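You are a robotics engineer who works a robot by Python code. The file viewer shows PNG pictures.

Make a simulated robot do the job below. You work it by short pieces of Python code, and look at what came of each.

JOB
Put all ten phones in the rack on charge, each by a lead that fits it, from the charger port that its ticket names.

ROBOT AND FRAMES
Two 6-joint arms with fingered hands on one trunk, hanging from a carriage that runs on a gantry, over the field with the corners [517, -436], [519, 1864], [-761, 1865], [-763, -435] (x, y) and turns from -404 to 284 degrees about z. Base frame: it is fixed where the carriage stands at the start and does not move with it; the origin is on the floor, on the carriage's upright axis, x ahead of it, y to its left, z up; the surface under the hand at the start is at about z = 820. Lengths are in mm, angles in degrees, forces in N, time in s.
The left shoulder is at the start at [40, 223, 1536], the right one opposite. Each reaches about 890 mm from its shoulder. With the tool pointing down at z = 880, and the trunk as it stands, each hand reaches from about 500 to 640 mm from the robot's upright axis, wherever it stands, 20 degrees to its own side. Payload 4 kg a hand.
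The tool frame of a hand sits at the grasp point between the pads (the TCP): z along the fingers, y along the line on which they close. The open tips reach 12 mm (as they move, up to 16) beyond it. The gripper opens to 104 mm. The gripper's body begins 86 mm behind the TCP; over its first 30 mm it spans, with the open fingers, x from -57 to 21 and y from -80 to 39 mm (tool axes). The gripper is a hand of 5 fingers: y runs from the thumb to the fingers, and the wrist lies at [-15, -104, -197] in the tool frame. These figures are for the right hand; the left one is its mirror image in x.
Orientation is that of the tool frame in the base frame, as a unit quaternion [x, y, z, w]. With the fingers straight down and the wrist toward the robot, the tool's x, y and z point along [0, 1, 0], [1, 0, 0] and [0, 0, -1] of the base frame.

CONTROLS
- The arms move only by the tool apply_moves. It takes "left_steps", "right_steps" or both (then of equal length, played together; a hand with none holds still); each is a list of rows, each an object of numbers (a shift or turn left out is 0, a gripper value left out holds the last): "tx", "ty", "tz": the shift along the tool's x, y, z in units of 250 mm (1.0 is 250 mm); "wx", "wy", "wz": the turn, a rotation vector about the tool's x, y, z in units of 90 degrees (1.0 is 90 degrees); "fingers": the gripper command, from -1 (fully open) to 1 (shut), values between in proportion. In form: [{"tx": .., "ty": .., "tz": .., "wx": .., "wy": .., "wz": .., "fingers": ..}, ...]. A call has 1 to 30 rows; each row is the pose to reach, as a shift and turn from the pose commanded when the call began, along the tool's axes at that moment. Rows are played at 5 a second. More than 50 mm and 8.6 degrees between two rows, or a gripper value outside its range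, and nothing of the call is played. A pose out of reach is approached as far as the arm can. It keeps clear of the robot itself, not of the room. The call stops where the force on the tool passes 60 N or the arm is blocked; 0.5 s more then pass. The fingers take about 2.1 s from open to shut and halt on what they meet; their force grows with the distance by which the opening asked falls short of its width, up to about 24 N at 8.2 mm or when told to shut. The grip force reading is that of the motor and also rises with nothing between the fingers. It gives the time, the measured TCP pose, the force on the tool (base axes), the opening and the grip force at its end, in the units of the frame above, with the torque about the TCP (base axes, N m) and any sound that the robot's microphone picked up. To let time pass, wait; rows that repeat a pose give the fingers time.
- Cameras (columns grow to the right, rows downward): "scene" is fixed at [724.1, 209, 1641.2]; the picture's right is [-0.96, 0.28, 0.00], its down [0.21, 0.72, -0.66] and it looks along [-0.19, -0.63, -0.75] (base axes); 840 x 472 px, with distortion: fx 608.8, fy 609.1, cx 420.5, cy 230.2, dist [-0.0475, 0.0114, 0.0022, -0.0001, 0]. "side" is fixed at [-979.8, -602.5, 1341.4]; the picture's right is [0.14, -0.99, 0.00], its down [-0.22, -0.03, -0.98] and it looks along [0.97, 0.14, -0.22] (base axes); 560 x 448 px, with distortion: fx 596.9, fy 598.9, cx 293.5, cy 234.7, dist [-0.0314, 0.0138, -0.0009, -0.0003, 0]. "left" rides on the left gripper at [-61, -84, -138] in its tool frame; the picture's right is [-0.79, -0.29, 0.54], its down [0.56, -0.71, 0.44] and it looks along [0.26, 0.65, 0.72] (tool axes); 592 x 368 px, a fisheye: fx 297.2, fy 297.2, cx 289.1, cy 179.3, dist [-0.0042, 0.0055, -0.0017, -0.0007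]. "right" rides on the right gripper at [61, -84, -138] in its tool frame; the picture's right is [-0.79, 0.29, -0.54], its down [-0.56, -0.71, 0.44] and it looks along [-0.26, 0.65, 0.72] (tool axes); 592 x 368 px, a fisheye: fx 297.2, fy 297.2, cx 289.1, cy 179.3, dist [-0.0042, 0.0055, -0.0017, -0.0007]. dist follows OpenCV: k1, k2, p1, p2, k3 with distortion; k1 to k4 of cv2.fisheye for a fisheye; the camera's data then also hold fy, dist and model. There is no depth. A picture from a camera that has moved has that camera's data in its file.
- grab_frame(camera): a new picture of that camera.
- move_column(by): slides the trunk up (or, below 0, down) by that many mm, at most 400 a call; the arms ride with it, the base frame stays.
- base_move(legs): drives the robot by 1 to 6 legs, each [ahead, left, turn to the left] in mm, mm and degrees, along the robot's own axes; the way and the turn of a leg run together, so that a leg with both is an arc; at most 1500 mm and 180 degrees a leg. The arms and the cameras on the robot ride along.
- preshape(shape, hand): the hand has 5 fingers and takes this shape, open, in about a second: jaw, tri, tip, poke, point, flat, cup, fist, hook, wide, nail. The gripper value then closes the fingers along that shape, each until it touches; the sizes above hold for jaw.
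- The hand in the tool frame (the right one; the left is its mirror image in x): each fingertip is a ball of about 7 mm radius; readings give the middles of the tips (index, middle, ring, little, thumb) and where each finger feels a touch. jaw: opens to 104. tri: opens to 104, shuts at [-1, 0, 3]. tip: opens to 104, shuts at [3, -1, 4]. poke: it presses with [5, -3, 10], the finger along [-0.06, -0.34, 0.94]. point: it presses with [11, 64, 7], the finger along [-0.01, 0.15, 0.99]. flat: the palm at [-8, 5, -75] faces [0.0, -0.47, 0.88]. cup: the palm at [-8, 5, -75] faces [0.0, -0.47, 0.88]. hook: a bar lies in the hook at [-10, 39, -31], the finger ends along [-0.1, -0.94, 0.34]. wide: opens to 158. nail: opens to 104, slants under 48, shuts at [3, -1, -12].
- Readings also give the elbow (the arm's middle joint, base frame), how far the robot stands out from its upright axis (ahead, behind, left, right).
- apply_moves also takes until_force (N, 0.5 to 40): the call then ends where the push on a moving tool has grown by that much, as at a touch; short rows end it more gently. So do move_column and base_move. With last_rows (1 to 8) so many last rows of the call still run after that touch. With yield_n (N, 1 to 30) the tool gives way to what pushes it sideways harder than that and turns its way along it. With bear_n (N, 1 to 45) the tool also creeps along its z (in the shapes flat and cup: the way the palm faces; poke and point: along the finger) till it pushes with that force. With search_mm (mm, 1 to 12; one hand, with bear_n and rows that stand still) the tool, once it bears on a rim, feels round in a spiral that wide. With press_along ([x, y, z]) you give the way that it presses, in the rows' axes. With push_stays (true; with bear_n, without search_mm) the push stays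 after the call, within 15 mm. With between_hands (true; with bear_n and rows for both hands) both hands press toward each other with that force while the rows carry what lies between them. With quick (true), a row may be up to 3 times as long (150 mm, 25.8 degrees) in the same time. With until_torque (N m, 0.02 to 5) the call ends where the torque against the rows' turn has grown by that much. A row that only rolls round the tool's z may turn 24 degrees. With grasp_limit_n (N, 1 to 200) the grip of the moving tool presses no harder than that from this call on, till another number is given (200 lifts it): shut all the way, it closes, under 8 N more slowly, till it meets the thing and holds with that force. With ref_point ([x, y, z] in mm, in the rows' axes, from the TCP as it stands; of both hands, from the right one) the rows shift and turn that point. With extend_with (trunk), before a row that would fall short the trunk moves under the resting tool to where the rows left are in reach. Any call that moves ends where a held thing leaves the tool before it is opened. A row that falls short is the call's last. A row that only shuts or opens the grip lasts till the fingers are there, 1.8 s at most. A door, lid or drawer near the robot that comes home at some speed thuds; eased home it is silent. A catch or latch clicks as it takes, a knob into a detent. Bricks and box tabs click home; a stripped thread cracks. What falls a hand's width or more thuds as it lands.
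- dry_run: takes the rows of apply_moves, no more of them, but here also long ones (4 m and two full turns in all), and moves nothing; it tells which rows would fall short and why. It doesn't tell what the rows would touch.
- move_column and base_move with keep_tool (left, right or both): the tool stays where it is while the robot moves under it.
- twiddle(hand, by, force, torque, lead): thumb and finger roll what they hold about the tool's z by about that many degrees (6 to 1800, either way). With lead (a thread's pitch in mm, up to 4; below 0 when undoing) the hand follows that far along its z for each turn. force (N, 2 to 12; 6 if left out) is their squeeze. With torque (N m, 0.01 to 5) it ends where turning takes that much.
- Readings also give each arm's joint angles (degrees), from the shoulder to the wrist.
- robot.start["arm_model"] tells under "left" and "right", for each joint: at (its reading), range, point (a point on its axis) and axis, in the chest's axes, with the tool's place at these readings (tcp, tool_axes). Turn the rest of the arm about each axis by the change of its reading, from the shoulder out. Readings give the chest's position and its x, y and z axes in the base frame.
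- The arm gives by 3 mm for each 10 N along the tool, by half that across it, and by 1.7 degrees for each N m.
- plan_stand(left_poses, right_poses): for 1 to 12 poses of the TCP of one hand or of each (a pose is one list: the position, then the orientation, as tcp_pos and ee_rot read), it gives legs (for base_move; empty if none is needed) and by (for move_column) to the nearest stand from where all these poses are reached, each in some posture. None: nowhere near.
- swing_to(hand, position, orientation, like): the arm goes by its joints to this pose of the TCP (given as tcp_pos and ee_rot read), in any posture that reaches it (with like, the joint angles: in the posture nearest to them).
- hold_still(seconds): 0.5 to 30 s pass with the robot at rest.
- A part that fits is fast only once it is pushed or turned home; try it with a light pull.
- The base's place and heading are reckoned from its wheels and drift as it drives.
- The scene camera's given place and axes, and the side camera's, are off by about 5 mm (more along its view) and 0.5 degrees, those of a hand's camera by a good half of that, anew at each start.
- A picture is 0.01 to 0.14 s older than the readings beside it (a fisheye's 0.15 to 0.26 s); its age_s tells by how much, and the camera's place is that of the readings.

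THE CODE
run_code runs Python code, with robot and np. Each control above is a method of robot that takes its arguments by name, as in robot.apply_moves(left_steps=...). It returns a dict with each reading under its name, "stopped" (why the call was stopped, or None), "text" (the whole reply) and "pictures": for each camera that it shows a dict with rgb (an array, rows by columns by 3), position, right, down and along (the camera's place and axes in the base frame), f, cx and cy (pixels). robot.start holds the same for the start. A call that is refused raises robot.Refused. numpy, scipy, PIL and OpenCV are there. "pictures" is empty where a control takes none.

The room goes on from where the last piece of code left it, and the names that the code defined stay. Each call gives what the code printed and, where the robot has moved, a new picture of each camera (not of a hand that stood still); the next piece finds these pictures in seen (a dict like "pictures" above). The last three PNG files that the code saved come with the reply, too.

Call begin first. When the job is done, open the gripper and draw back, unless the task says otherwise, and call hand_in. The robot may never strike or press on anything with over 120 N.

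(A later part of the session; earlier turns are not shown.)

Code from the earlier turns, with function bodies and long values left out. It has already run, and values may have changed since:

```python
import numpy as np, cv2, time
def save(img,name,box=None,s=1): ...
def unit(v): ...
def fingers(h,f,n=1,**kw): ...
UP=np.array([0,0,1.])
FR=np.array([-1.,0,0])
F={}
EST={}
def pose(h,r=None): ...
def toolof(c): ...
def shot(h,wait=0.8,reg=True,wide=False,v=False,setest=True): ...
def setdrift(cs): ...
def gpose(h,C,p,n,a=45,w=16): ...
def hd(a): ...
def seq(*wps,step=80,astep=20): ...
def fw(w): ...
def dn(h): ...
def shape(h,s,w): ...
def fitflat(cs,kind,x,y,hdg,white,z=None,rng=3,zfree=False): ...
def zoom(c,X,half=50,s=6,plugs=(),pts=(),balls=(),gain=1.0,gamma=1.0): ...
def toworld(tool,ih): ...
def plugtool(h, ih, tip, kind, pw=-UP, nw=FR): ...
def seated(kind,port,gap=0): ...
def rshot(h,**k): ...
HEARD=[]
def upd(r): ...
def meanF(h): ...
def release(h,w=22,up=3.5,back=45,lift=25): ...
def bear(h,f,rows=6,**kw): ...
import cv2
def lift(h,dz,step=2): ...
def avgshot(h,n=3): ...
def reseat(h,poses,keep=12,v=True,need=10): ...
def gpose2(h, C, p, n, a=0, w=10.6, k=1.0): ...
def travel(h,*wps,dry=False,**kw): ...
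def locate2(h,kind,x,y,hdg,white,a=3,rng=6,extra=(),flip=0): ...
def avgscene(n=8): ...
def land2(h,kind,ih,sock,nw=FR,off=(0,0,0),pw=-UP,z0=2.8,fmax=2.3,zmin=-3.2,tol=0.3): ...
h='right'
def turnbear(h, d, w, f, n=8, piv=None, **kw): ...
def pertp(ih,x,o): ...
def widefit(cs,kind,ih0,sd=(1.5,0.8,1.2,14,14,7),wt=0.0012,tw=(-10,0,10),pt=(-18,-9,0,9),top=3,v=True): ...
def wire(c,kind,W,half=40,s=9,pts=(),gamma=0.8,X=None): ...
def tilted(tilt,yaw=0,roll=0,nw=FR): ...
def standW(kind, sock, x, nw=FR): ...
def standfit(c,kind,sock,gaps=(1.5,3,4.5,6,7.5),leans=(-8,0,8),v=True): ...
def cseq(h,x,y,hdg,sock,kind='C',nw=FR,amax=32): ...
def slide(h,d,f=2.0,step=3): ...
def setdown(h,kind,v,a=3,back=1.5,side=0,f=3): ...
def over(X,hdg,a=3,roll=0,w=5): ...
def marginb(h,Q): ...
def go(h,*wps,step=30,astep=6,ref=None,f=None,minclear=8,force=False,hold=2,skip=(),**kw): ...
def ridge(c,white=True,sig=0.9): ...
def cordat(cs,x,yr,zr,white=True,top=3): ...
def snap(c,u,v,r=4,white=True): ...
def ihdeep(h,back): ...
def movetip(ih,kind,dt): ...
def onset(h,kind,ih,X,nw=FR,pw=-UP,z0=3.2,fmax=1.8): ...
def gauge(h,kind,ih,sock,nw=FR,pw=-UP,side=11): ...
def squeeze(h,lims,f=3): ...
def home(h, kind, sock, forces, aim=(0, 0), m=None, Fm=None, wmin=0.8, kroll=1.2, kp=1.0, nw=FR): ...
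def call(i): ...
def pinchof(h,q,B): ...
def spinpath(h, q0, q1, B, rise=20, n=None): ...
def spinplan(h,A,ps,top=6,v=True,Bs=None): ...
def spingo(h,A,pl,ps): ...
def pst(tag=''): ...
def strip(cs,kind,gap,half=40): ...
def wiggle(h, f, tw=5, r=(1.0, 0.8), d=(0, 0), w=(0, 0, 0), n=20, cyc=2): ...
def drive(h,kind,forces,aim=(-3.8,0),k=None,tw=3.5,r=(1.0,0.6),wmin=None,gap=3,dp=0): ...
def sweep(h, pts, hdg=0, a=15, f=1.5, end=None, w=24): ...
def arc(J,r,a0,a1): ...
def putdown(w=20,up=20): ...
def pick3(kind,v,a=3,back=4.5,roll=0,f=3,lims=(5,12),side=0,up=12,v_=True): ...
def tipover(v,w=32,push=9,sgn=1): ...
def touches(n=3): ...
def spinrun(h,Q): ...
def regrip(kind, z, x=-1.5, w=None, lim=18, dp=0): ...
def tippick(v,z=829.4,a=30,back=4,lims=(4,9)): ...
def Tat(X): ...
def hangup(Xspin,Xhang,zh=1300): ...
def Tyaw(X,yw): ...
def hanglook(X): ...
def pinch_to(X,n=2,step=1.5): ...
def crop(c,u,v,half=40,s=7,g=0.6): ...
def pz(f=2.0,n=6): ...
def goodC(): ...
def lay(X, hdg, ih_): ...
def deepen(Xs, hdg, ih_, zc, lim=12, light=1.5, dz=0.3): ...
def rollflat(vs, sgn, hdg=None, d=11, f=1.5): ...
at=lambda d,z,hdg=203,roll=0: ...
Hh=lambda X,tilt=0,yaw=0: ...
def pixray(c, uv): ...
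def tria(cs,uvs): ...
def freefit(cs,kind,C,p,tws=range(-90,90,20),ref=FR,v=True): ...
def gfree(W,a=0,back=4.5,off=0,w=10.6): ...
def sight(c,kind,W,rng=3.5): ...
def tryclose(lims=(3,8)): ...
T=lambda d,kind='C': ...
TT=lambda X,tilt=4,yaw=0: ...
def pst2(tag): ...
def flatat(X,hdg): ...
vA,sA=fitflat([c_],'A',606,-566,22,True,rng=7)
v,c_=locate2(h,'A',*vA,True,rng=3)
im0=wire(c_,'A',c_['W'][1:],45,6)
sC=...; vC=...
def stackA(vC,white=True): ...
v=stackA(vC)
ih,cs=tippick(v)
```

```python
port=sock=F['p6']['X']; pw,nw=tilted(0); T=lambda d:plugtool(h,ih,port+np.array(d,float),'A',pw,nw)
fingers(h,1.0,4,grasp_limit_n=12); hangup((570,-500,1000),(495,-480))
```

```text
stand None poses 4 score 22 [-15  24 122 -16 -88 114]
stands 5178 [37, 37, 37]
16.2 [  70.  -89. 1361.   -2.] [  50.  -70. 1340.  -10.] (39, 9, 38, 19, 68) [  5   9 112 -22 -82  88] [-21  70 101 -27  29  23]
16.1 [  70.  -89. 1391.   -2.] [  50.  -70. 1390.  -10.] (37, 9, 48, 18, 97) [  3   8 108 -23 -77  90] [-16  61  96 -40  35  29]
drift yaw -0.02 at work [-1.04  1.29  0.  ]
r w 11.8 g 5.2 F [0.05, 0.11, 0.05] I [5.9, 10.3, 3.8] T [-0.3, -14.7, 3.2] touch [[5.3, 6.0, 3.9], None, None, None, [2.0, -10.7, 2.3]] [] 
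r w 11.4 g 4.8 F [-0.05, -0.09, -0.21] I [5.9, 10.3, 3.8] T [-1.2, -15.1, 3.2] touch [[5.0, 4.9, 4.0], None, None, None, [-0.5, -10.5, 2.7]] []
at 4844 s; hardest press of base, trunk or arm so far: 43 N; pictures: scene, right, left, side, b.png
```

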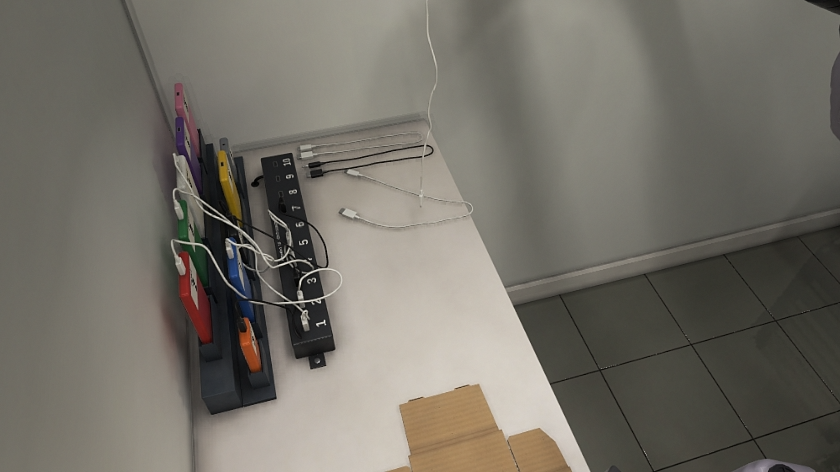

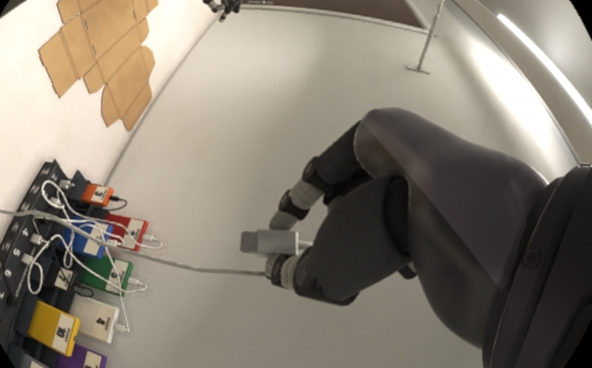

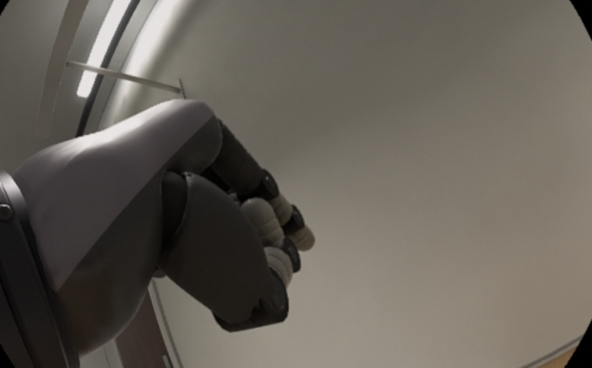

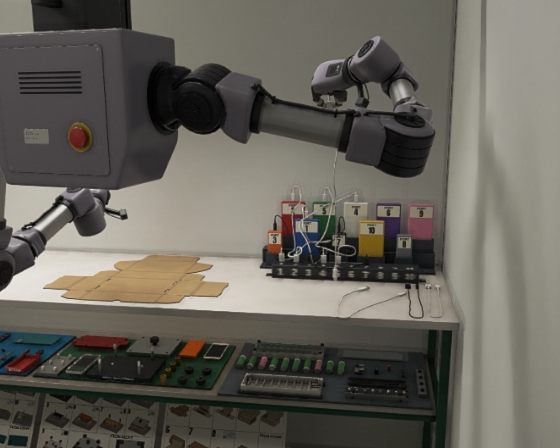

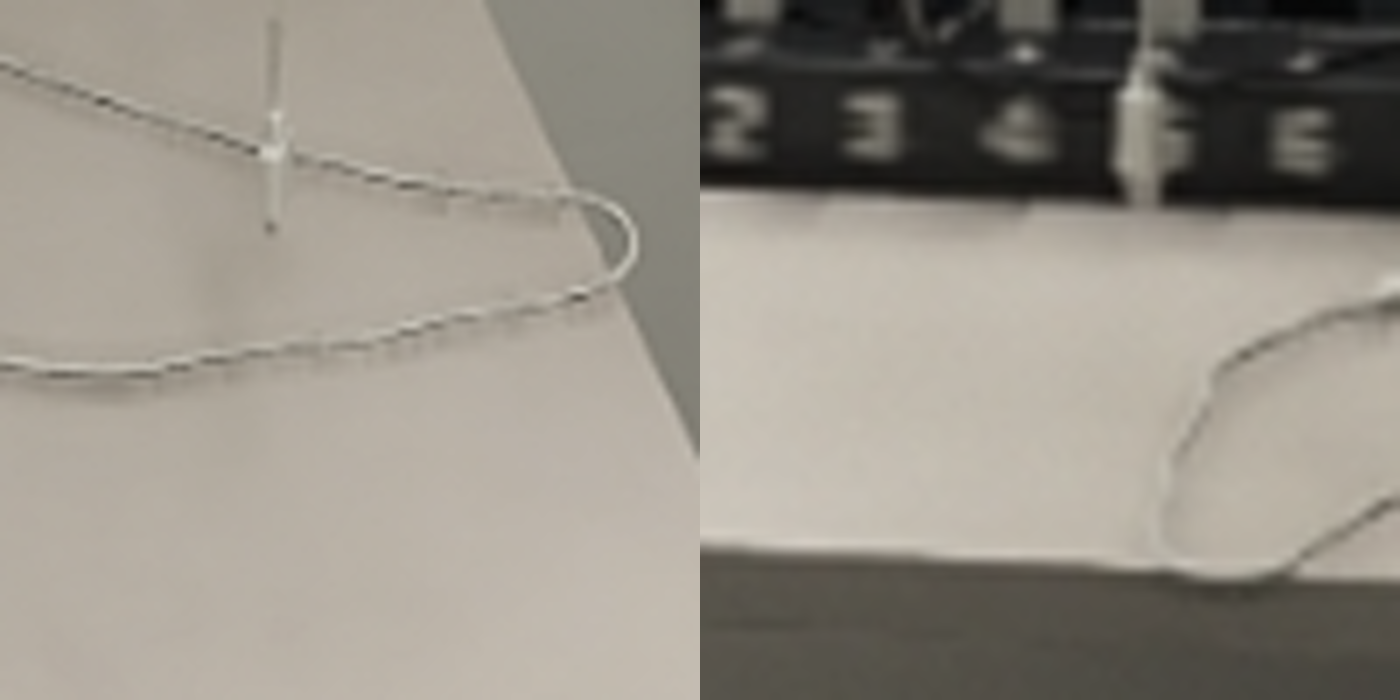

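```python
travel(h,Tat((440,-450,1300)),Tat((368,-435,1300)),step=10); upd(robot.hold_still(seconds=2))
travel(h,Tat((368,-435,1150)),step=12); upd(robot.hold_still(seconds=1)); sd0=shot('side',wait=0); s0=avgscene()
ws=[Tat((450,-440,1120)),Tat((540,-460,1060)),Tat((620,-500,980)),T([-80,5,70])]
travel(h,*ws,step=10)
ps=seq(T([-80,5,70]),T([-35,0,3]),T([0,0,0]),T([0,0,-9]),gpose(h,port+[-60,0,85],-UP,FR,50,15.4),gpose(h,port+[0,0,32],-UP,FR,40,15.4)); reseat(h,ps,keep=18,need=16); EST[h]=None
c_=rshot(h,wide=True); print(c_['n'])
if c_['n']>=5: setdrift([c_])
c1=avgshot(h); s1=avgscene(); print(c1['n'],*touches(2))
ih_=widefit([c1],'A',ih,sd=(1,0.8,1,7,6,5),pt=(-5,5),tw=(-6,0,6)); print(ih_)
save(np.hstack([zoom(s1,port+[-10,0,10],50,6,pts=[port],gamma=0.55),wire(c1,'A',toworld(toolof(c1),ih_),100,3,[port],0.55)]),'a.png')
```

```text
stand [   0.  -70. 1340.  -20.] poses 4 score 29 [ 34  52 115 -77  69  95]
  stand None poses 3 score 28 [  5  52 115 -74  53  70]
  stand [ 150. -120. 1440.  -30.] poses 8 score 18 [ 38   6  20 -92  70   0]
reseat 33 [ 200. -120. 1340.  -20.] way 22 [ 13  23  73 -84  67  32] [ 32  15  41 -97  69  27]
17
drift yaw -0.03 at work [-0.72  1.47  0.  ]
16 [5.  4.8 4.1] [  0.  -10.    3.1] 11.4 [[5.9, 10.3, 3.8], [-2.2, -14.6, 3.4]]
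 wide [(0.246, [-0.3, 0.5, 0.1, -1.0, -5.2, 7.5]), (0.231, [-0.3, 0.4, 0.7, 1.0, 0.4, 6.4])]
(array([ 3.91, -2.68,  5.12]), array([ 0.85, -0.32,  0.41]), array([ 0.41, -0.07, -0.91]))
at 4884 s; hardest press of base, trunk or arm so far: 43 N; pictures: scene, right, left, side, a.png
```

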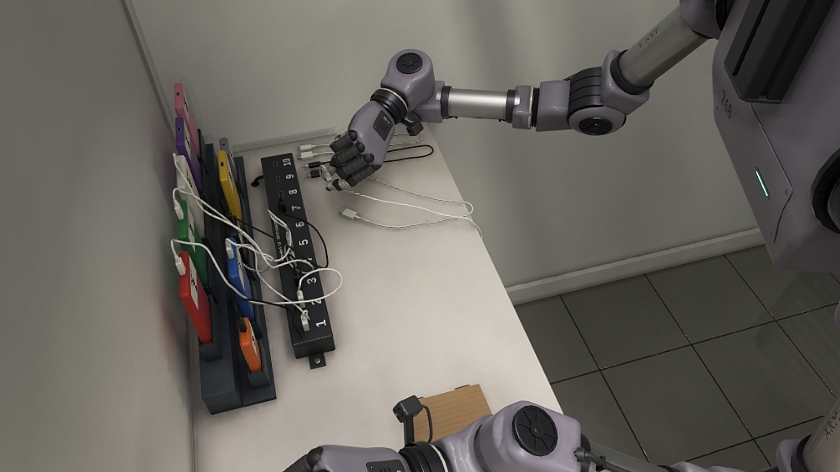

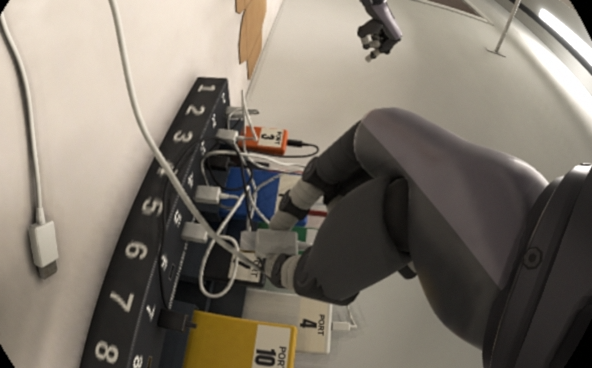

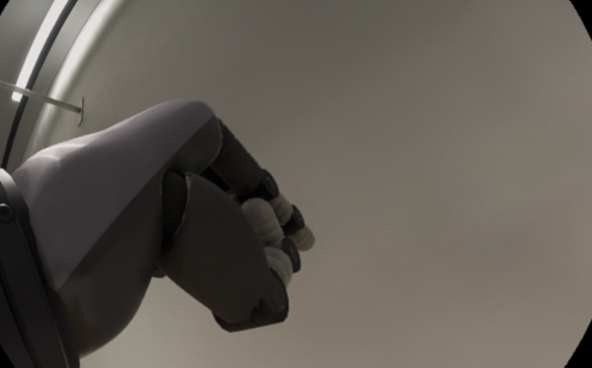

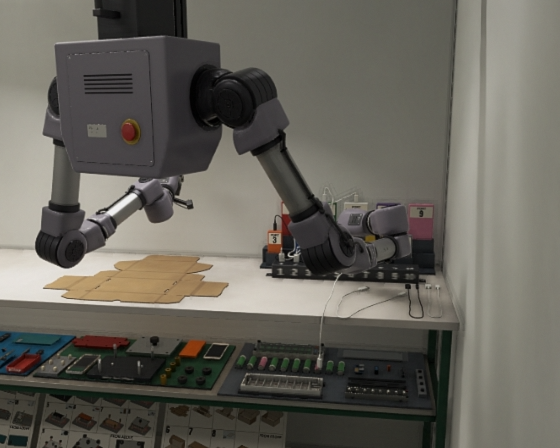

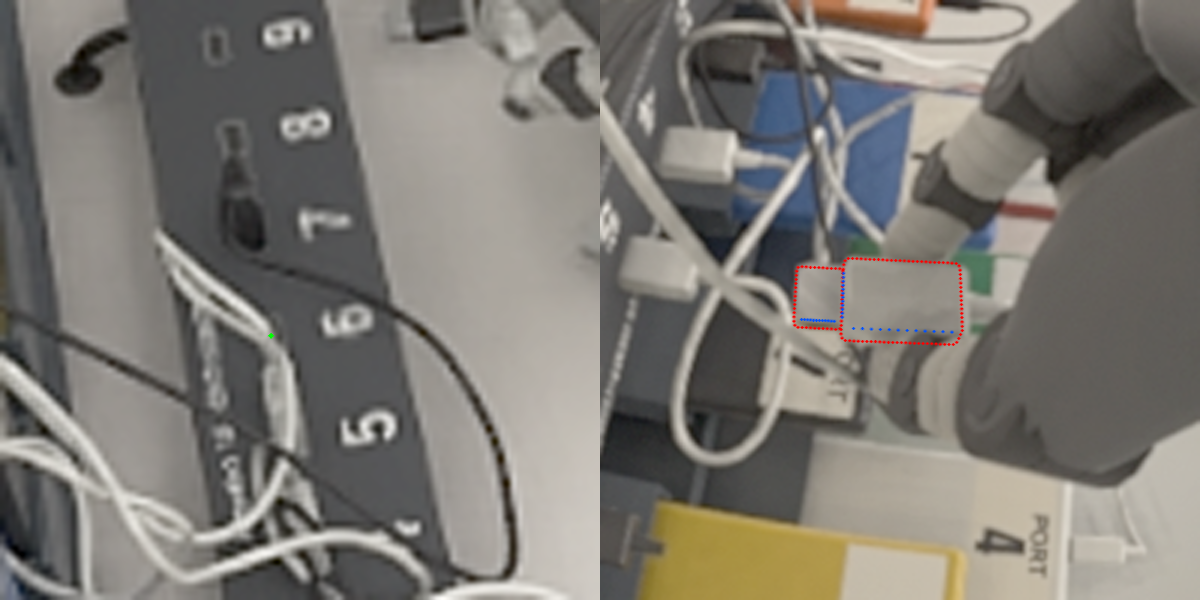

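```python
ihm=(0.5*(ih[0]+ih_[0]),unit(ih[1]+2*ih_[1]),unit(ih[2]+2*ih_[2])); ihm=(ih_[0],unit([ihm[1][0],ih_[1][1],ihm[1][2]]),ihm[2]); ih_old=ih; ih=(ihm[0],ihm[1],unit(ihm[2]-ihm[1]*(ihm[1]@ihm[2]))); print(ih)
go(h,T([-35,0,50]),T([-12,0,32]),step=8,minclear=-10); c0=rshot(h); go(h,T([-8,0,7]),step=5,minclear=-12,until_force=3); c1=avgshot(h); s1=avgscene(); print(c1['n'],meanF(h),*touches(2))
ih_=widefit([c1],'A',ih,sd=(1,0.8,1,7,6,5),pt=(-5,5),tw=(-6,0,6)); print(ih_)
save(np.hstack([zoom(s1,port+[-10,0,10],37,8,pts=[port],gamma=0.55),wire(c0,'A',toworld(toolof(c0),ih),74,4,[port],0.55),wire(c1,'A',toworld(toolof(c1),ih_),37,8,[port],0.55)]),'a.png')
```

```text
(array([ 3.91, -2.68,  5.12]), array([ 0.84, -0.32,  0.44]), array([ 0.44, -0.07, -0.9 ]))
8 [-0.29 -0.13 -0.33] [5.5 4.8 3.6] [ 0.1 -9.8  3.3] 11.4 [[5.9, 10.3, 3.8], [-2.2, -14.6, 3.4]]
 wide [(0.213, [-0.1, -0.2, -0.2, -2.7, -9.6, 2.0]), (0.18, [-0.1, -0.5, 0.3, -5.4, 1.4, -0.2])]
(array([ 3.97, -2.55,  4.84]), array([ 0.89, -0.36,  0.28]), array([ 0.28, -0.06, -0.96]))
at 4891 s; hardest press of base, trunk or arm so far: 43 N; pictures: scene, right, side, a.png
```

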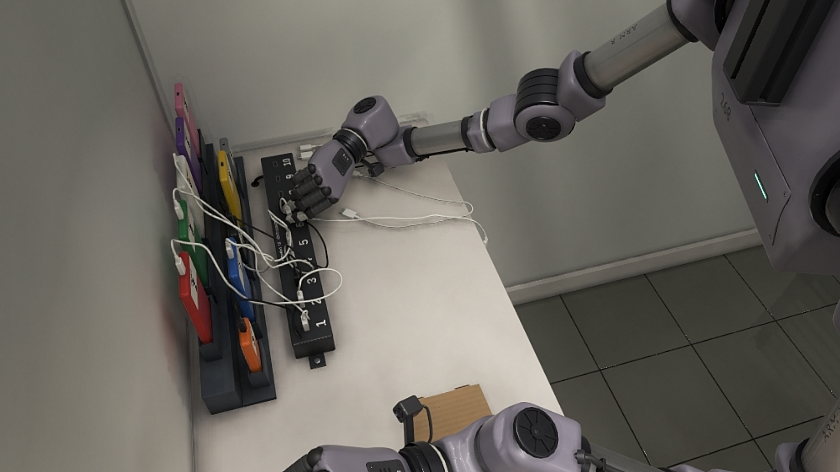

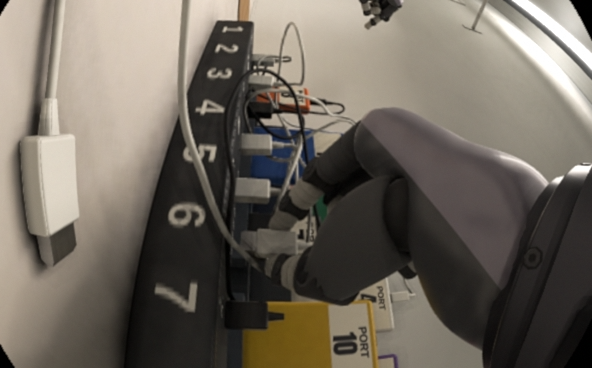

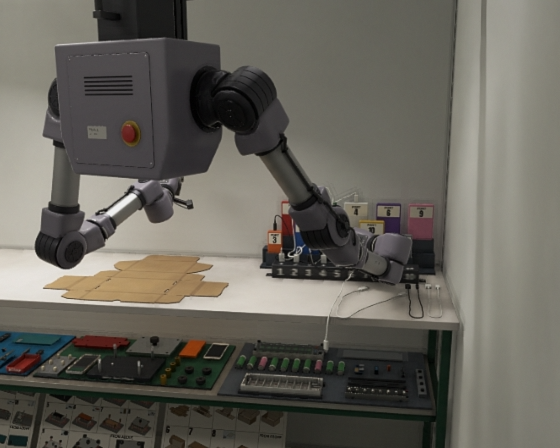

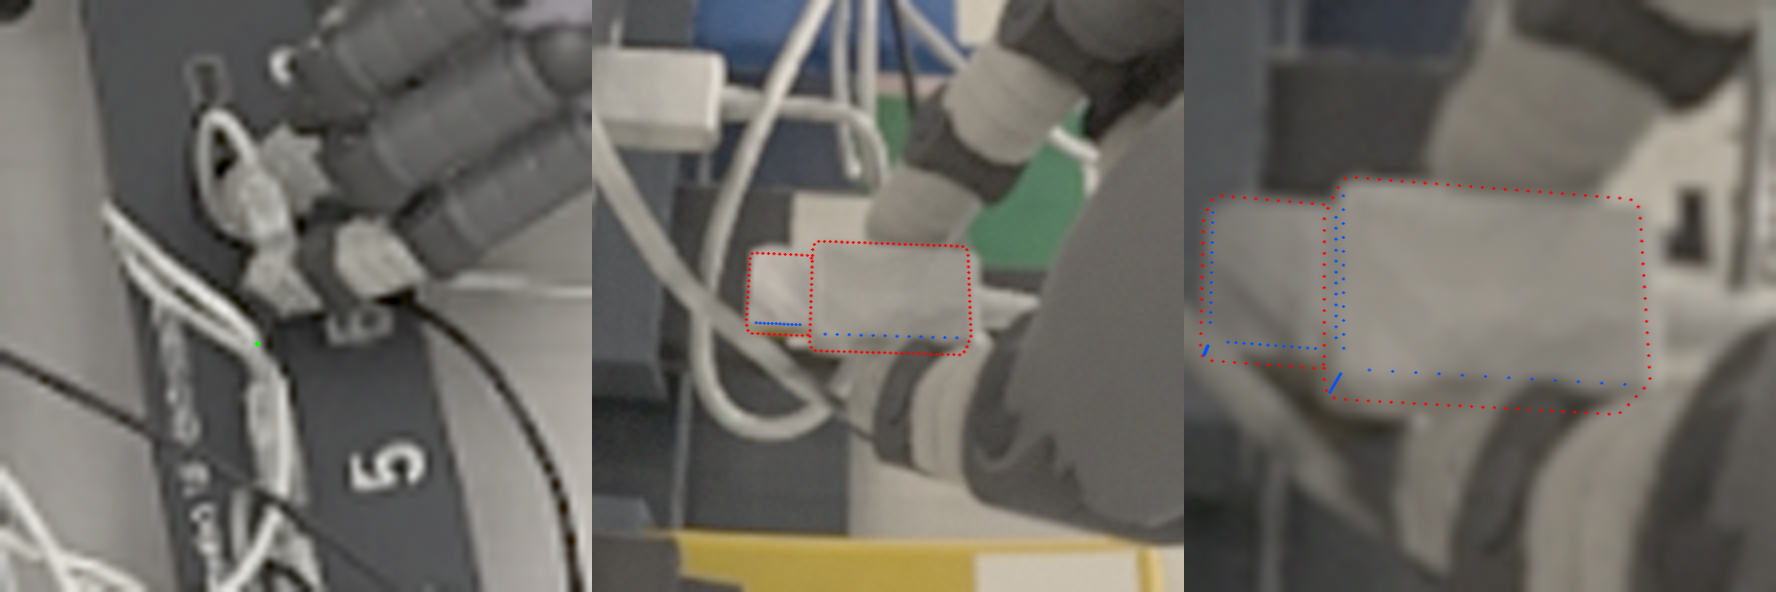

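```python
ih=ih_; pw,nw=tilted(5); ks=[]
c,e,d,tot=land2(h,'A',ih,port,nw,pw=pw,z0=2.5,zmin=-4,fmax=2.0,tol=0.35); k=pst('landed'); ks.append(k); s1=avgscene()
save(np.hstack([wire(k,'A',seated('A',port,7.7)[1:],45,7,[port],0.55),wire(k,'A',toworld(toolof(k),ih),45,7,[port],0.55),zoom(s1,port+[-5,0,10],35,9,pts=[port],gamma=0.55)]),'a.png')
```

```text
land [0 0] 8 [([-0.4, 0.9, -0.4], [0.1, 0.0, -0.1]), ([-0.4, 0.8, -1.2], [0.1, 0.7, 1.4]), ([-0.1, 0.8, -1.8], [0.4, 0.4, 2.1])] d -2.1
landed pinch [ 1.4  0.2 21.2] F [-0.4  0.1  1.9] yaw -0.7 roll 4.2 pitch 21 w 11.4 n 9
at 4909 s; hardest press of base, trunk or arm so far: 43 N; pictures: scene, right, left, side, a.png
```

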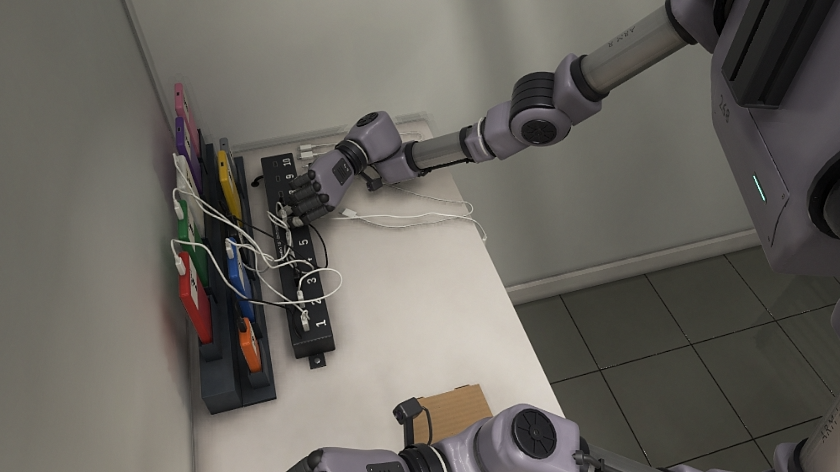

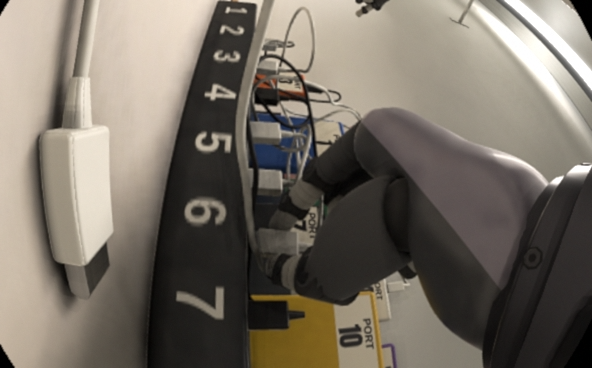

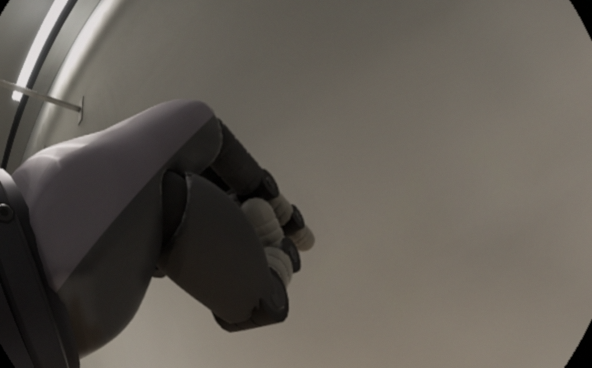

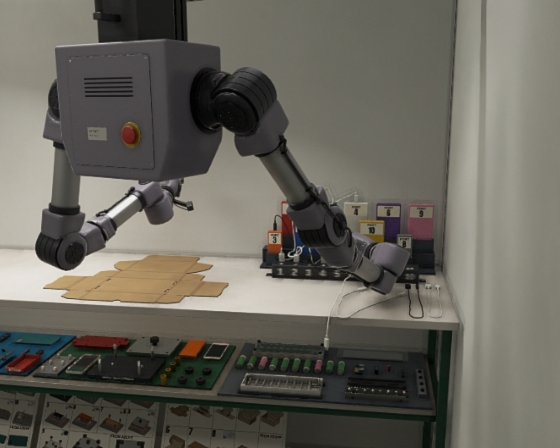

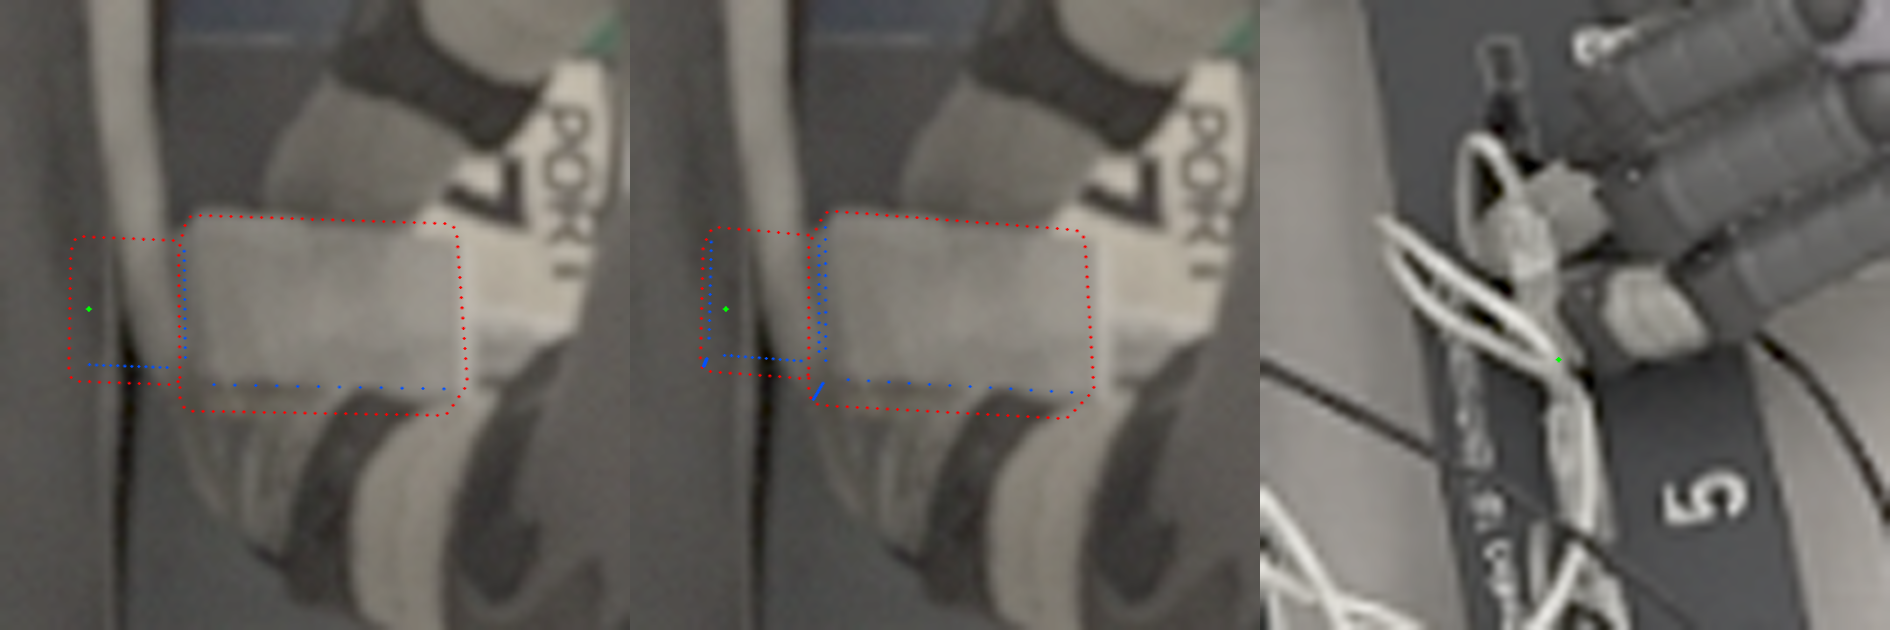

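```python
n0=len(HEARD); ks=[k]
wiggle(h,3.5,3,(1.0,0.7),(-1.6,0),(0,3,0),n=14); k=pst('3.5'); ks.append(k)
d=np.clip((np.array([-0.8,0.3])-k['m'][:2])*0.8,-1.5,1.5)+[-0.3,0]
wiggle(h,5,3,(0.9,0.6),d,(np.clip(1.5*k['Fm'][1],-2,2),2,np.clip(k['yw']-0.5,-3,3)),n=14); k=pst('5'); ks.append(k)
strip(ks,'A',5)
```

```text
3.5 pinch [-0.3  0.9 19.4] F [0.2 0.9 3.6] yaw -0.1 roll -0.4 pitch 24 w 8.1 n 7
5 pinch [-0.8  1.1 17.6] F [0.7 1.2 5.7] yaw 1.8 roll -0.4 pitch 26 w 8.1 n 6
at 4917 s; hardest press of base, trunk or arm so far: 43 N; pictures: scene, right, side, a.png
```

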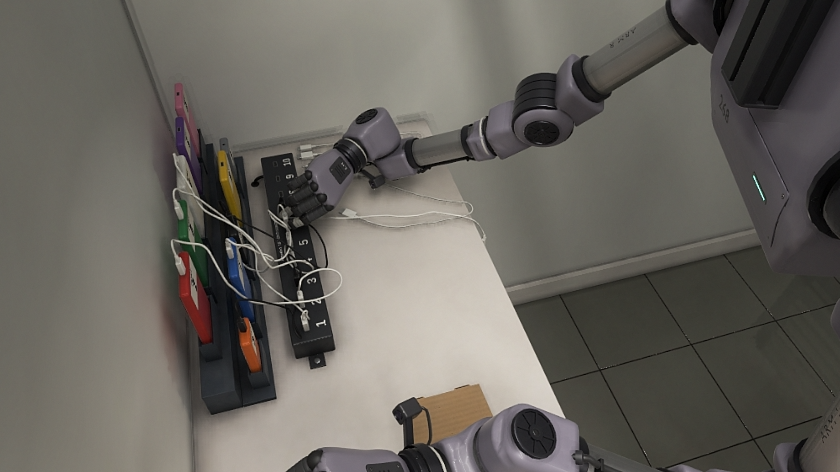

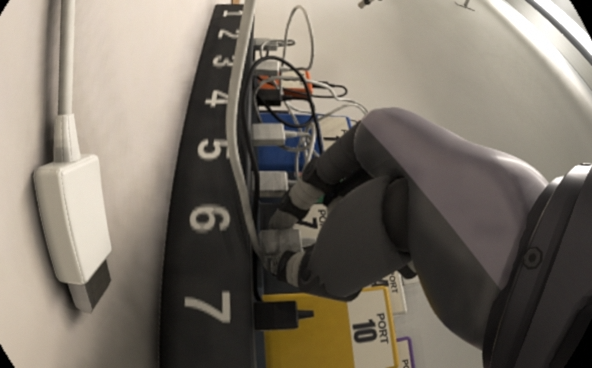

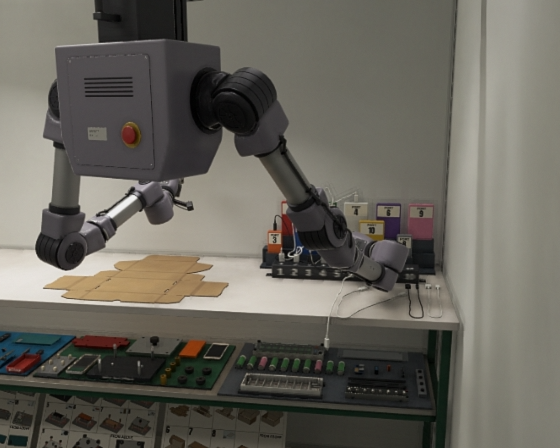

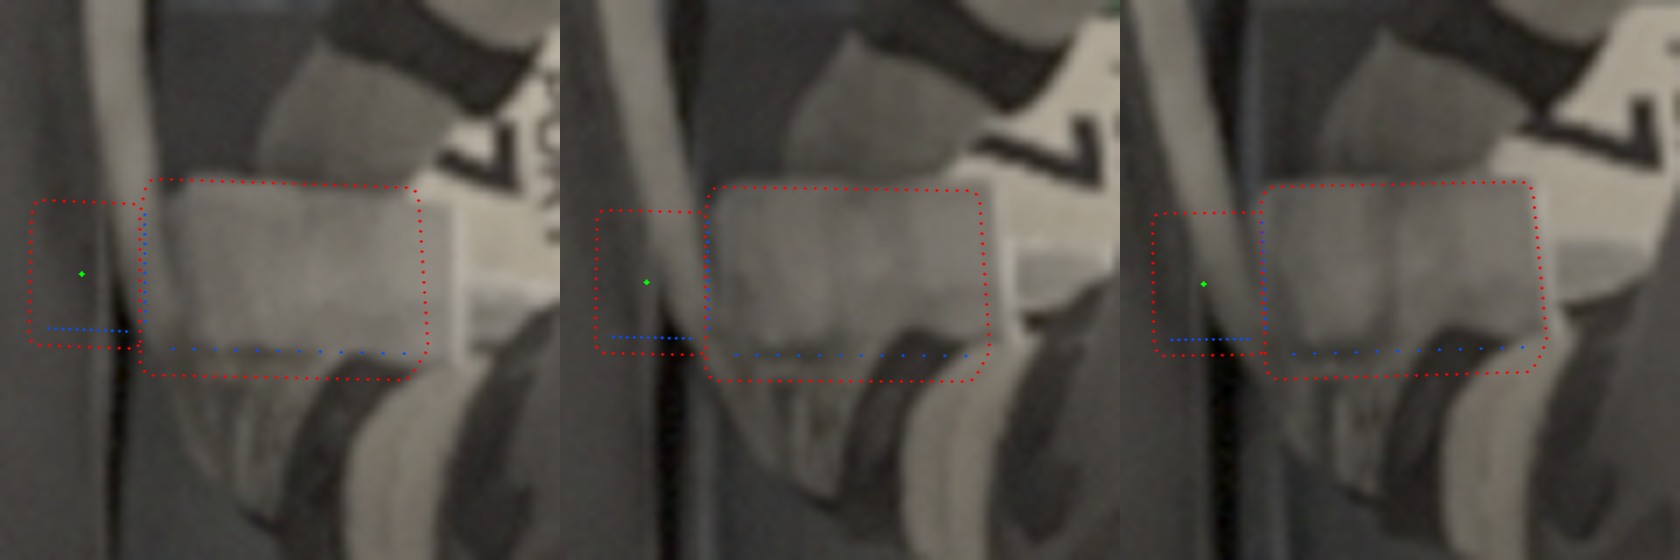

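```python
k2=regrip('A',23.5,x=-0.5,w=19,lim=18,dp=4)
ok=drive(h,'A',(7,10,12,14),aim=(-0.5,0.6),k=k2,tw=3,r=(0.8,0.6),gap=0); print(ok,HEARD[n0:])
```

```text
regrip pinch [-0.6 -0.2 24.2] F [-0.4  1.7 -0. ] yaw 2.5 roll 4.1 pitch 30 w 7.6 n 6
[[4.5, 7.8, 4.7], None, None, None, [0.2, -7.3, 3.3]]
7 pinch [ 0.9  2.2 20.9] F [-0.2  3.3  7.1] yaw 2.2 roll -7.7 pitch 29 w 8.0 n 6
10 pinch [ 0.5  1.8 18.6] F [-0.2  3.6 10.6] yaw -2.2 roll -10.4 pitch 29 w 7.1 n 4
>> heard: snap t 4939.9
12 pinch [-1.2  0.5 13.2] F [-1.7  3.  12.6] yaw 1.1 roll -6.3 pitch 29 w 7.0 n 10
True [(4939.9, 'heard: snap')]
at 4941 s; hardest press of base, trunk or arm so far: 43 N; pictures: scene, right, side, a.png
```

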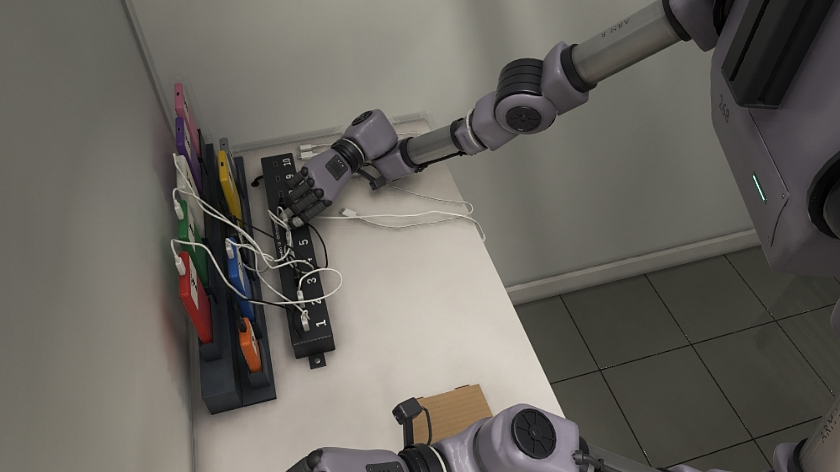

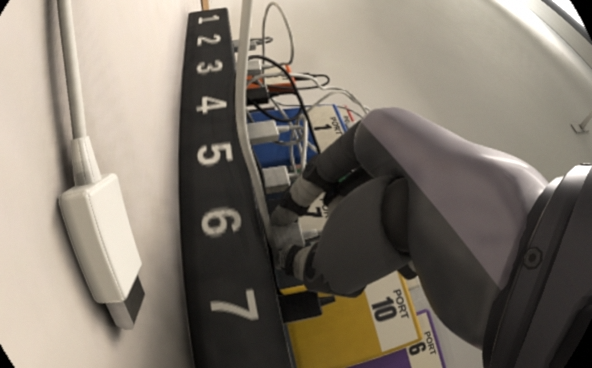

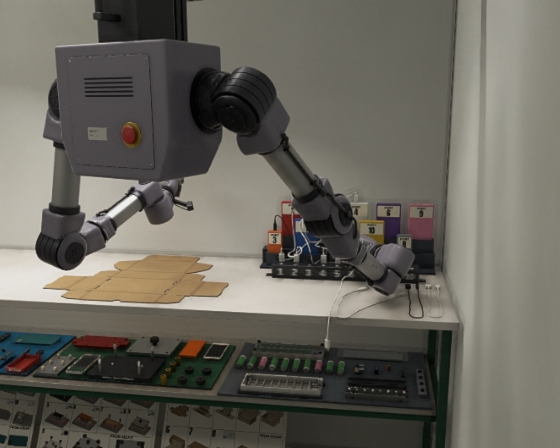

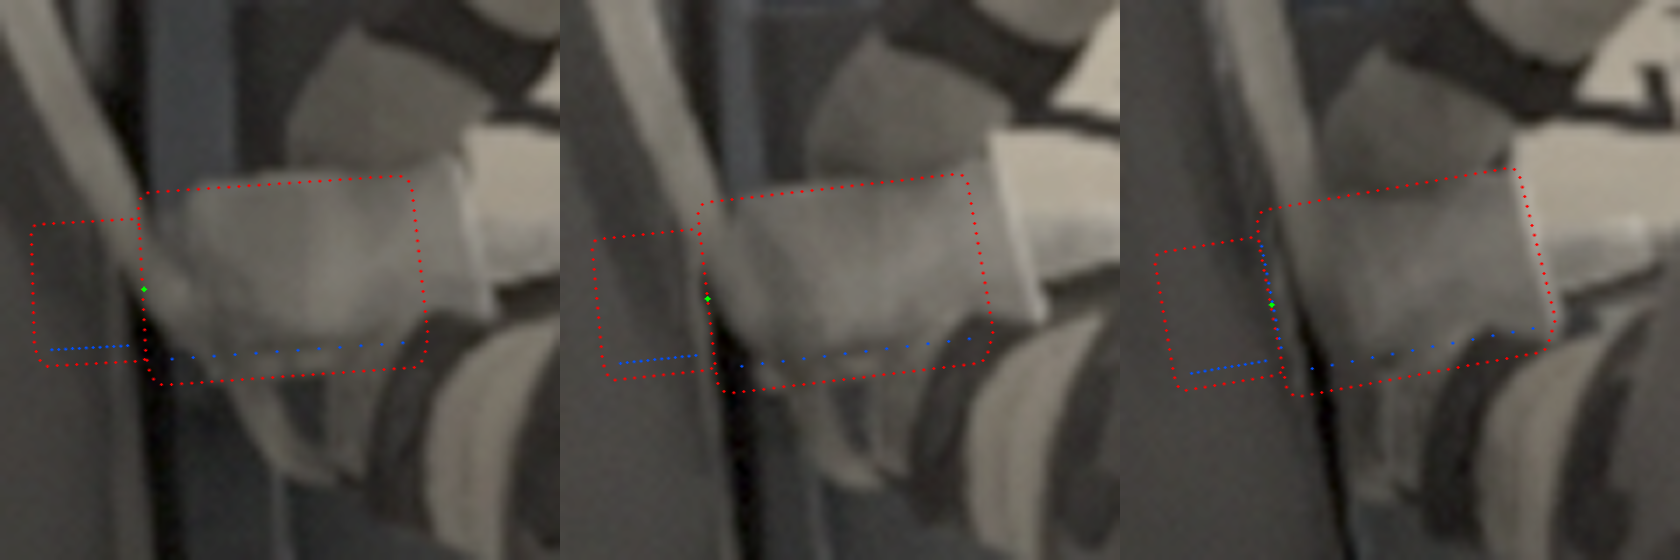

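```python
turnbear(h,(0.8,0),(-5,2,0),1.5); release(h,w=19,up=2.5,back=60,lift=35); c=rshot(h)
p,R=pose(h); go(h,(p+[-40,15,60],R),step=10,minclear=-10); s1=avgscene(); c2=rshot(h); sd_=shot('side',wait=0)
save(np.hstack([zoom(s1,np.array([600,-540,830.]),110,4,gamma=0.9),wire(c,'A',seated('A',sock,0)[1:],110,4,[port],0.6)]),'a.png'); save(zoom(sd_,np.array([400,-460,770.]),40,12),'b.png'); print(HEARD[-2:])
```

```text
r w 19.4 g 0.1 F [0.71, 0.31, 1.01] I [6.8, 16.0, 4.4] T [0.3, -16.5, 2.9] touch None [] 
[(4736.4, 'heard: snap'), (4939.9, 'heard: snap')]
at 4952 s; hardest press of base, trunk or arm so far: 43 N; pictures: scene, right, side, a.png, b.png
```

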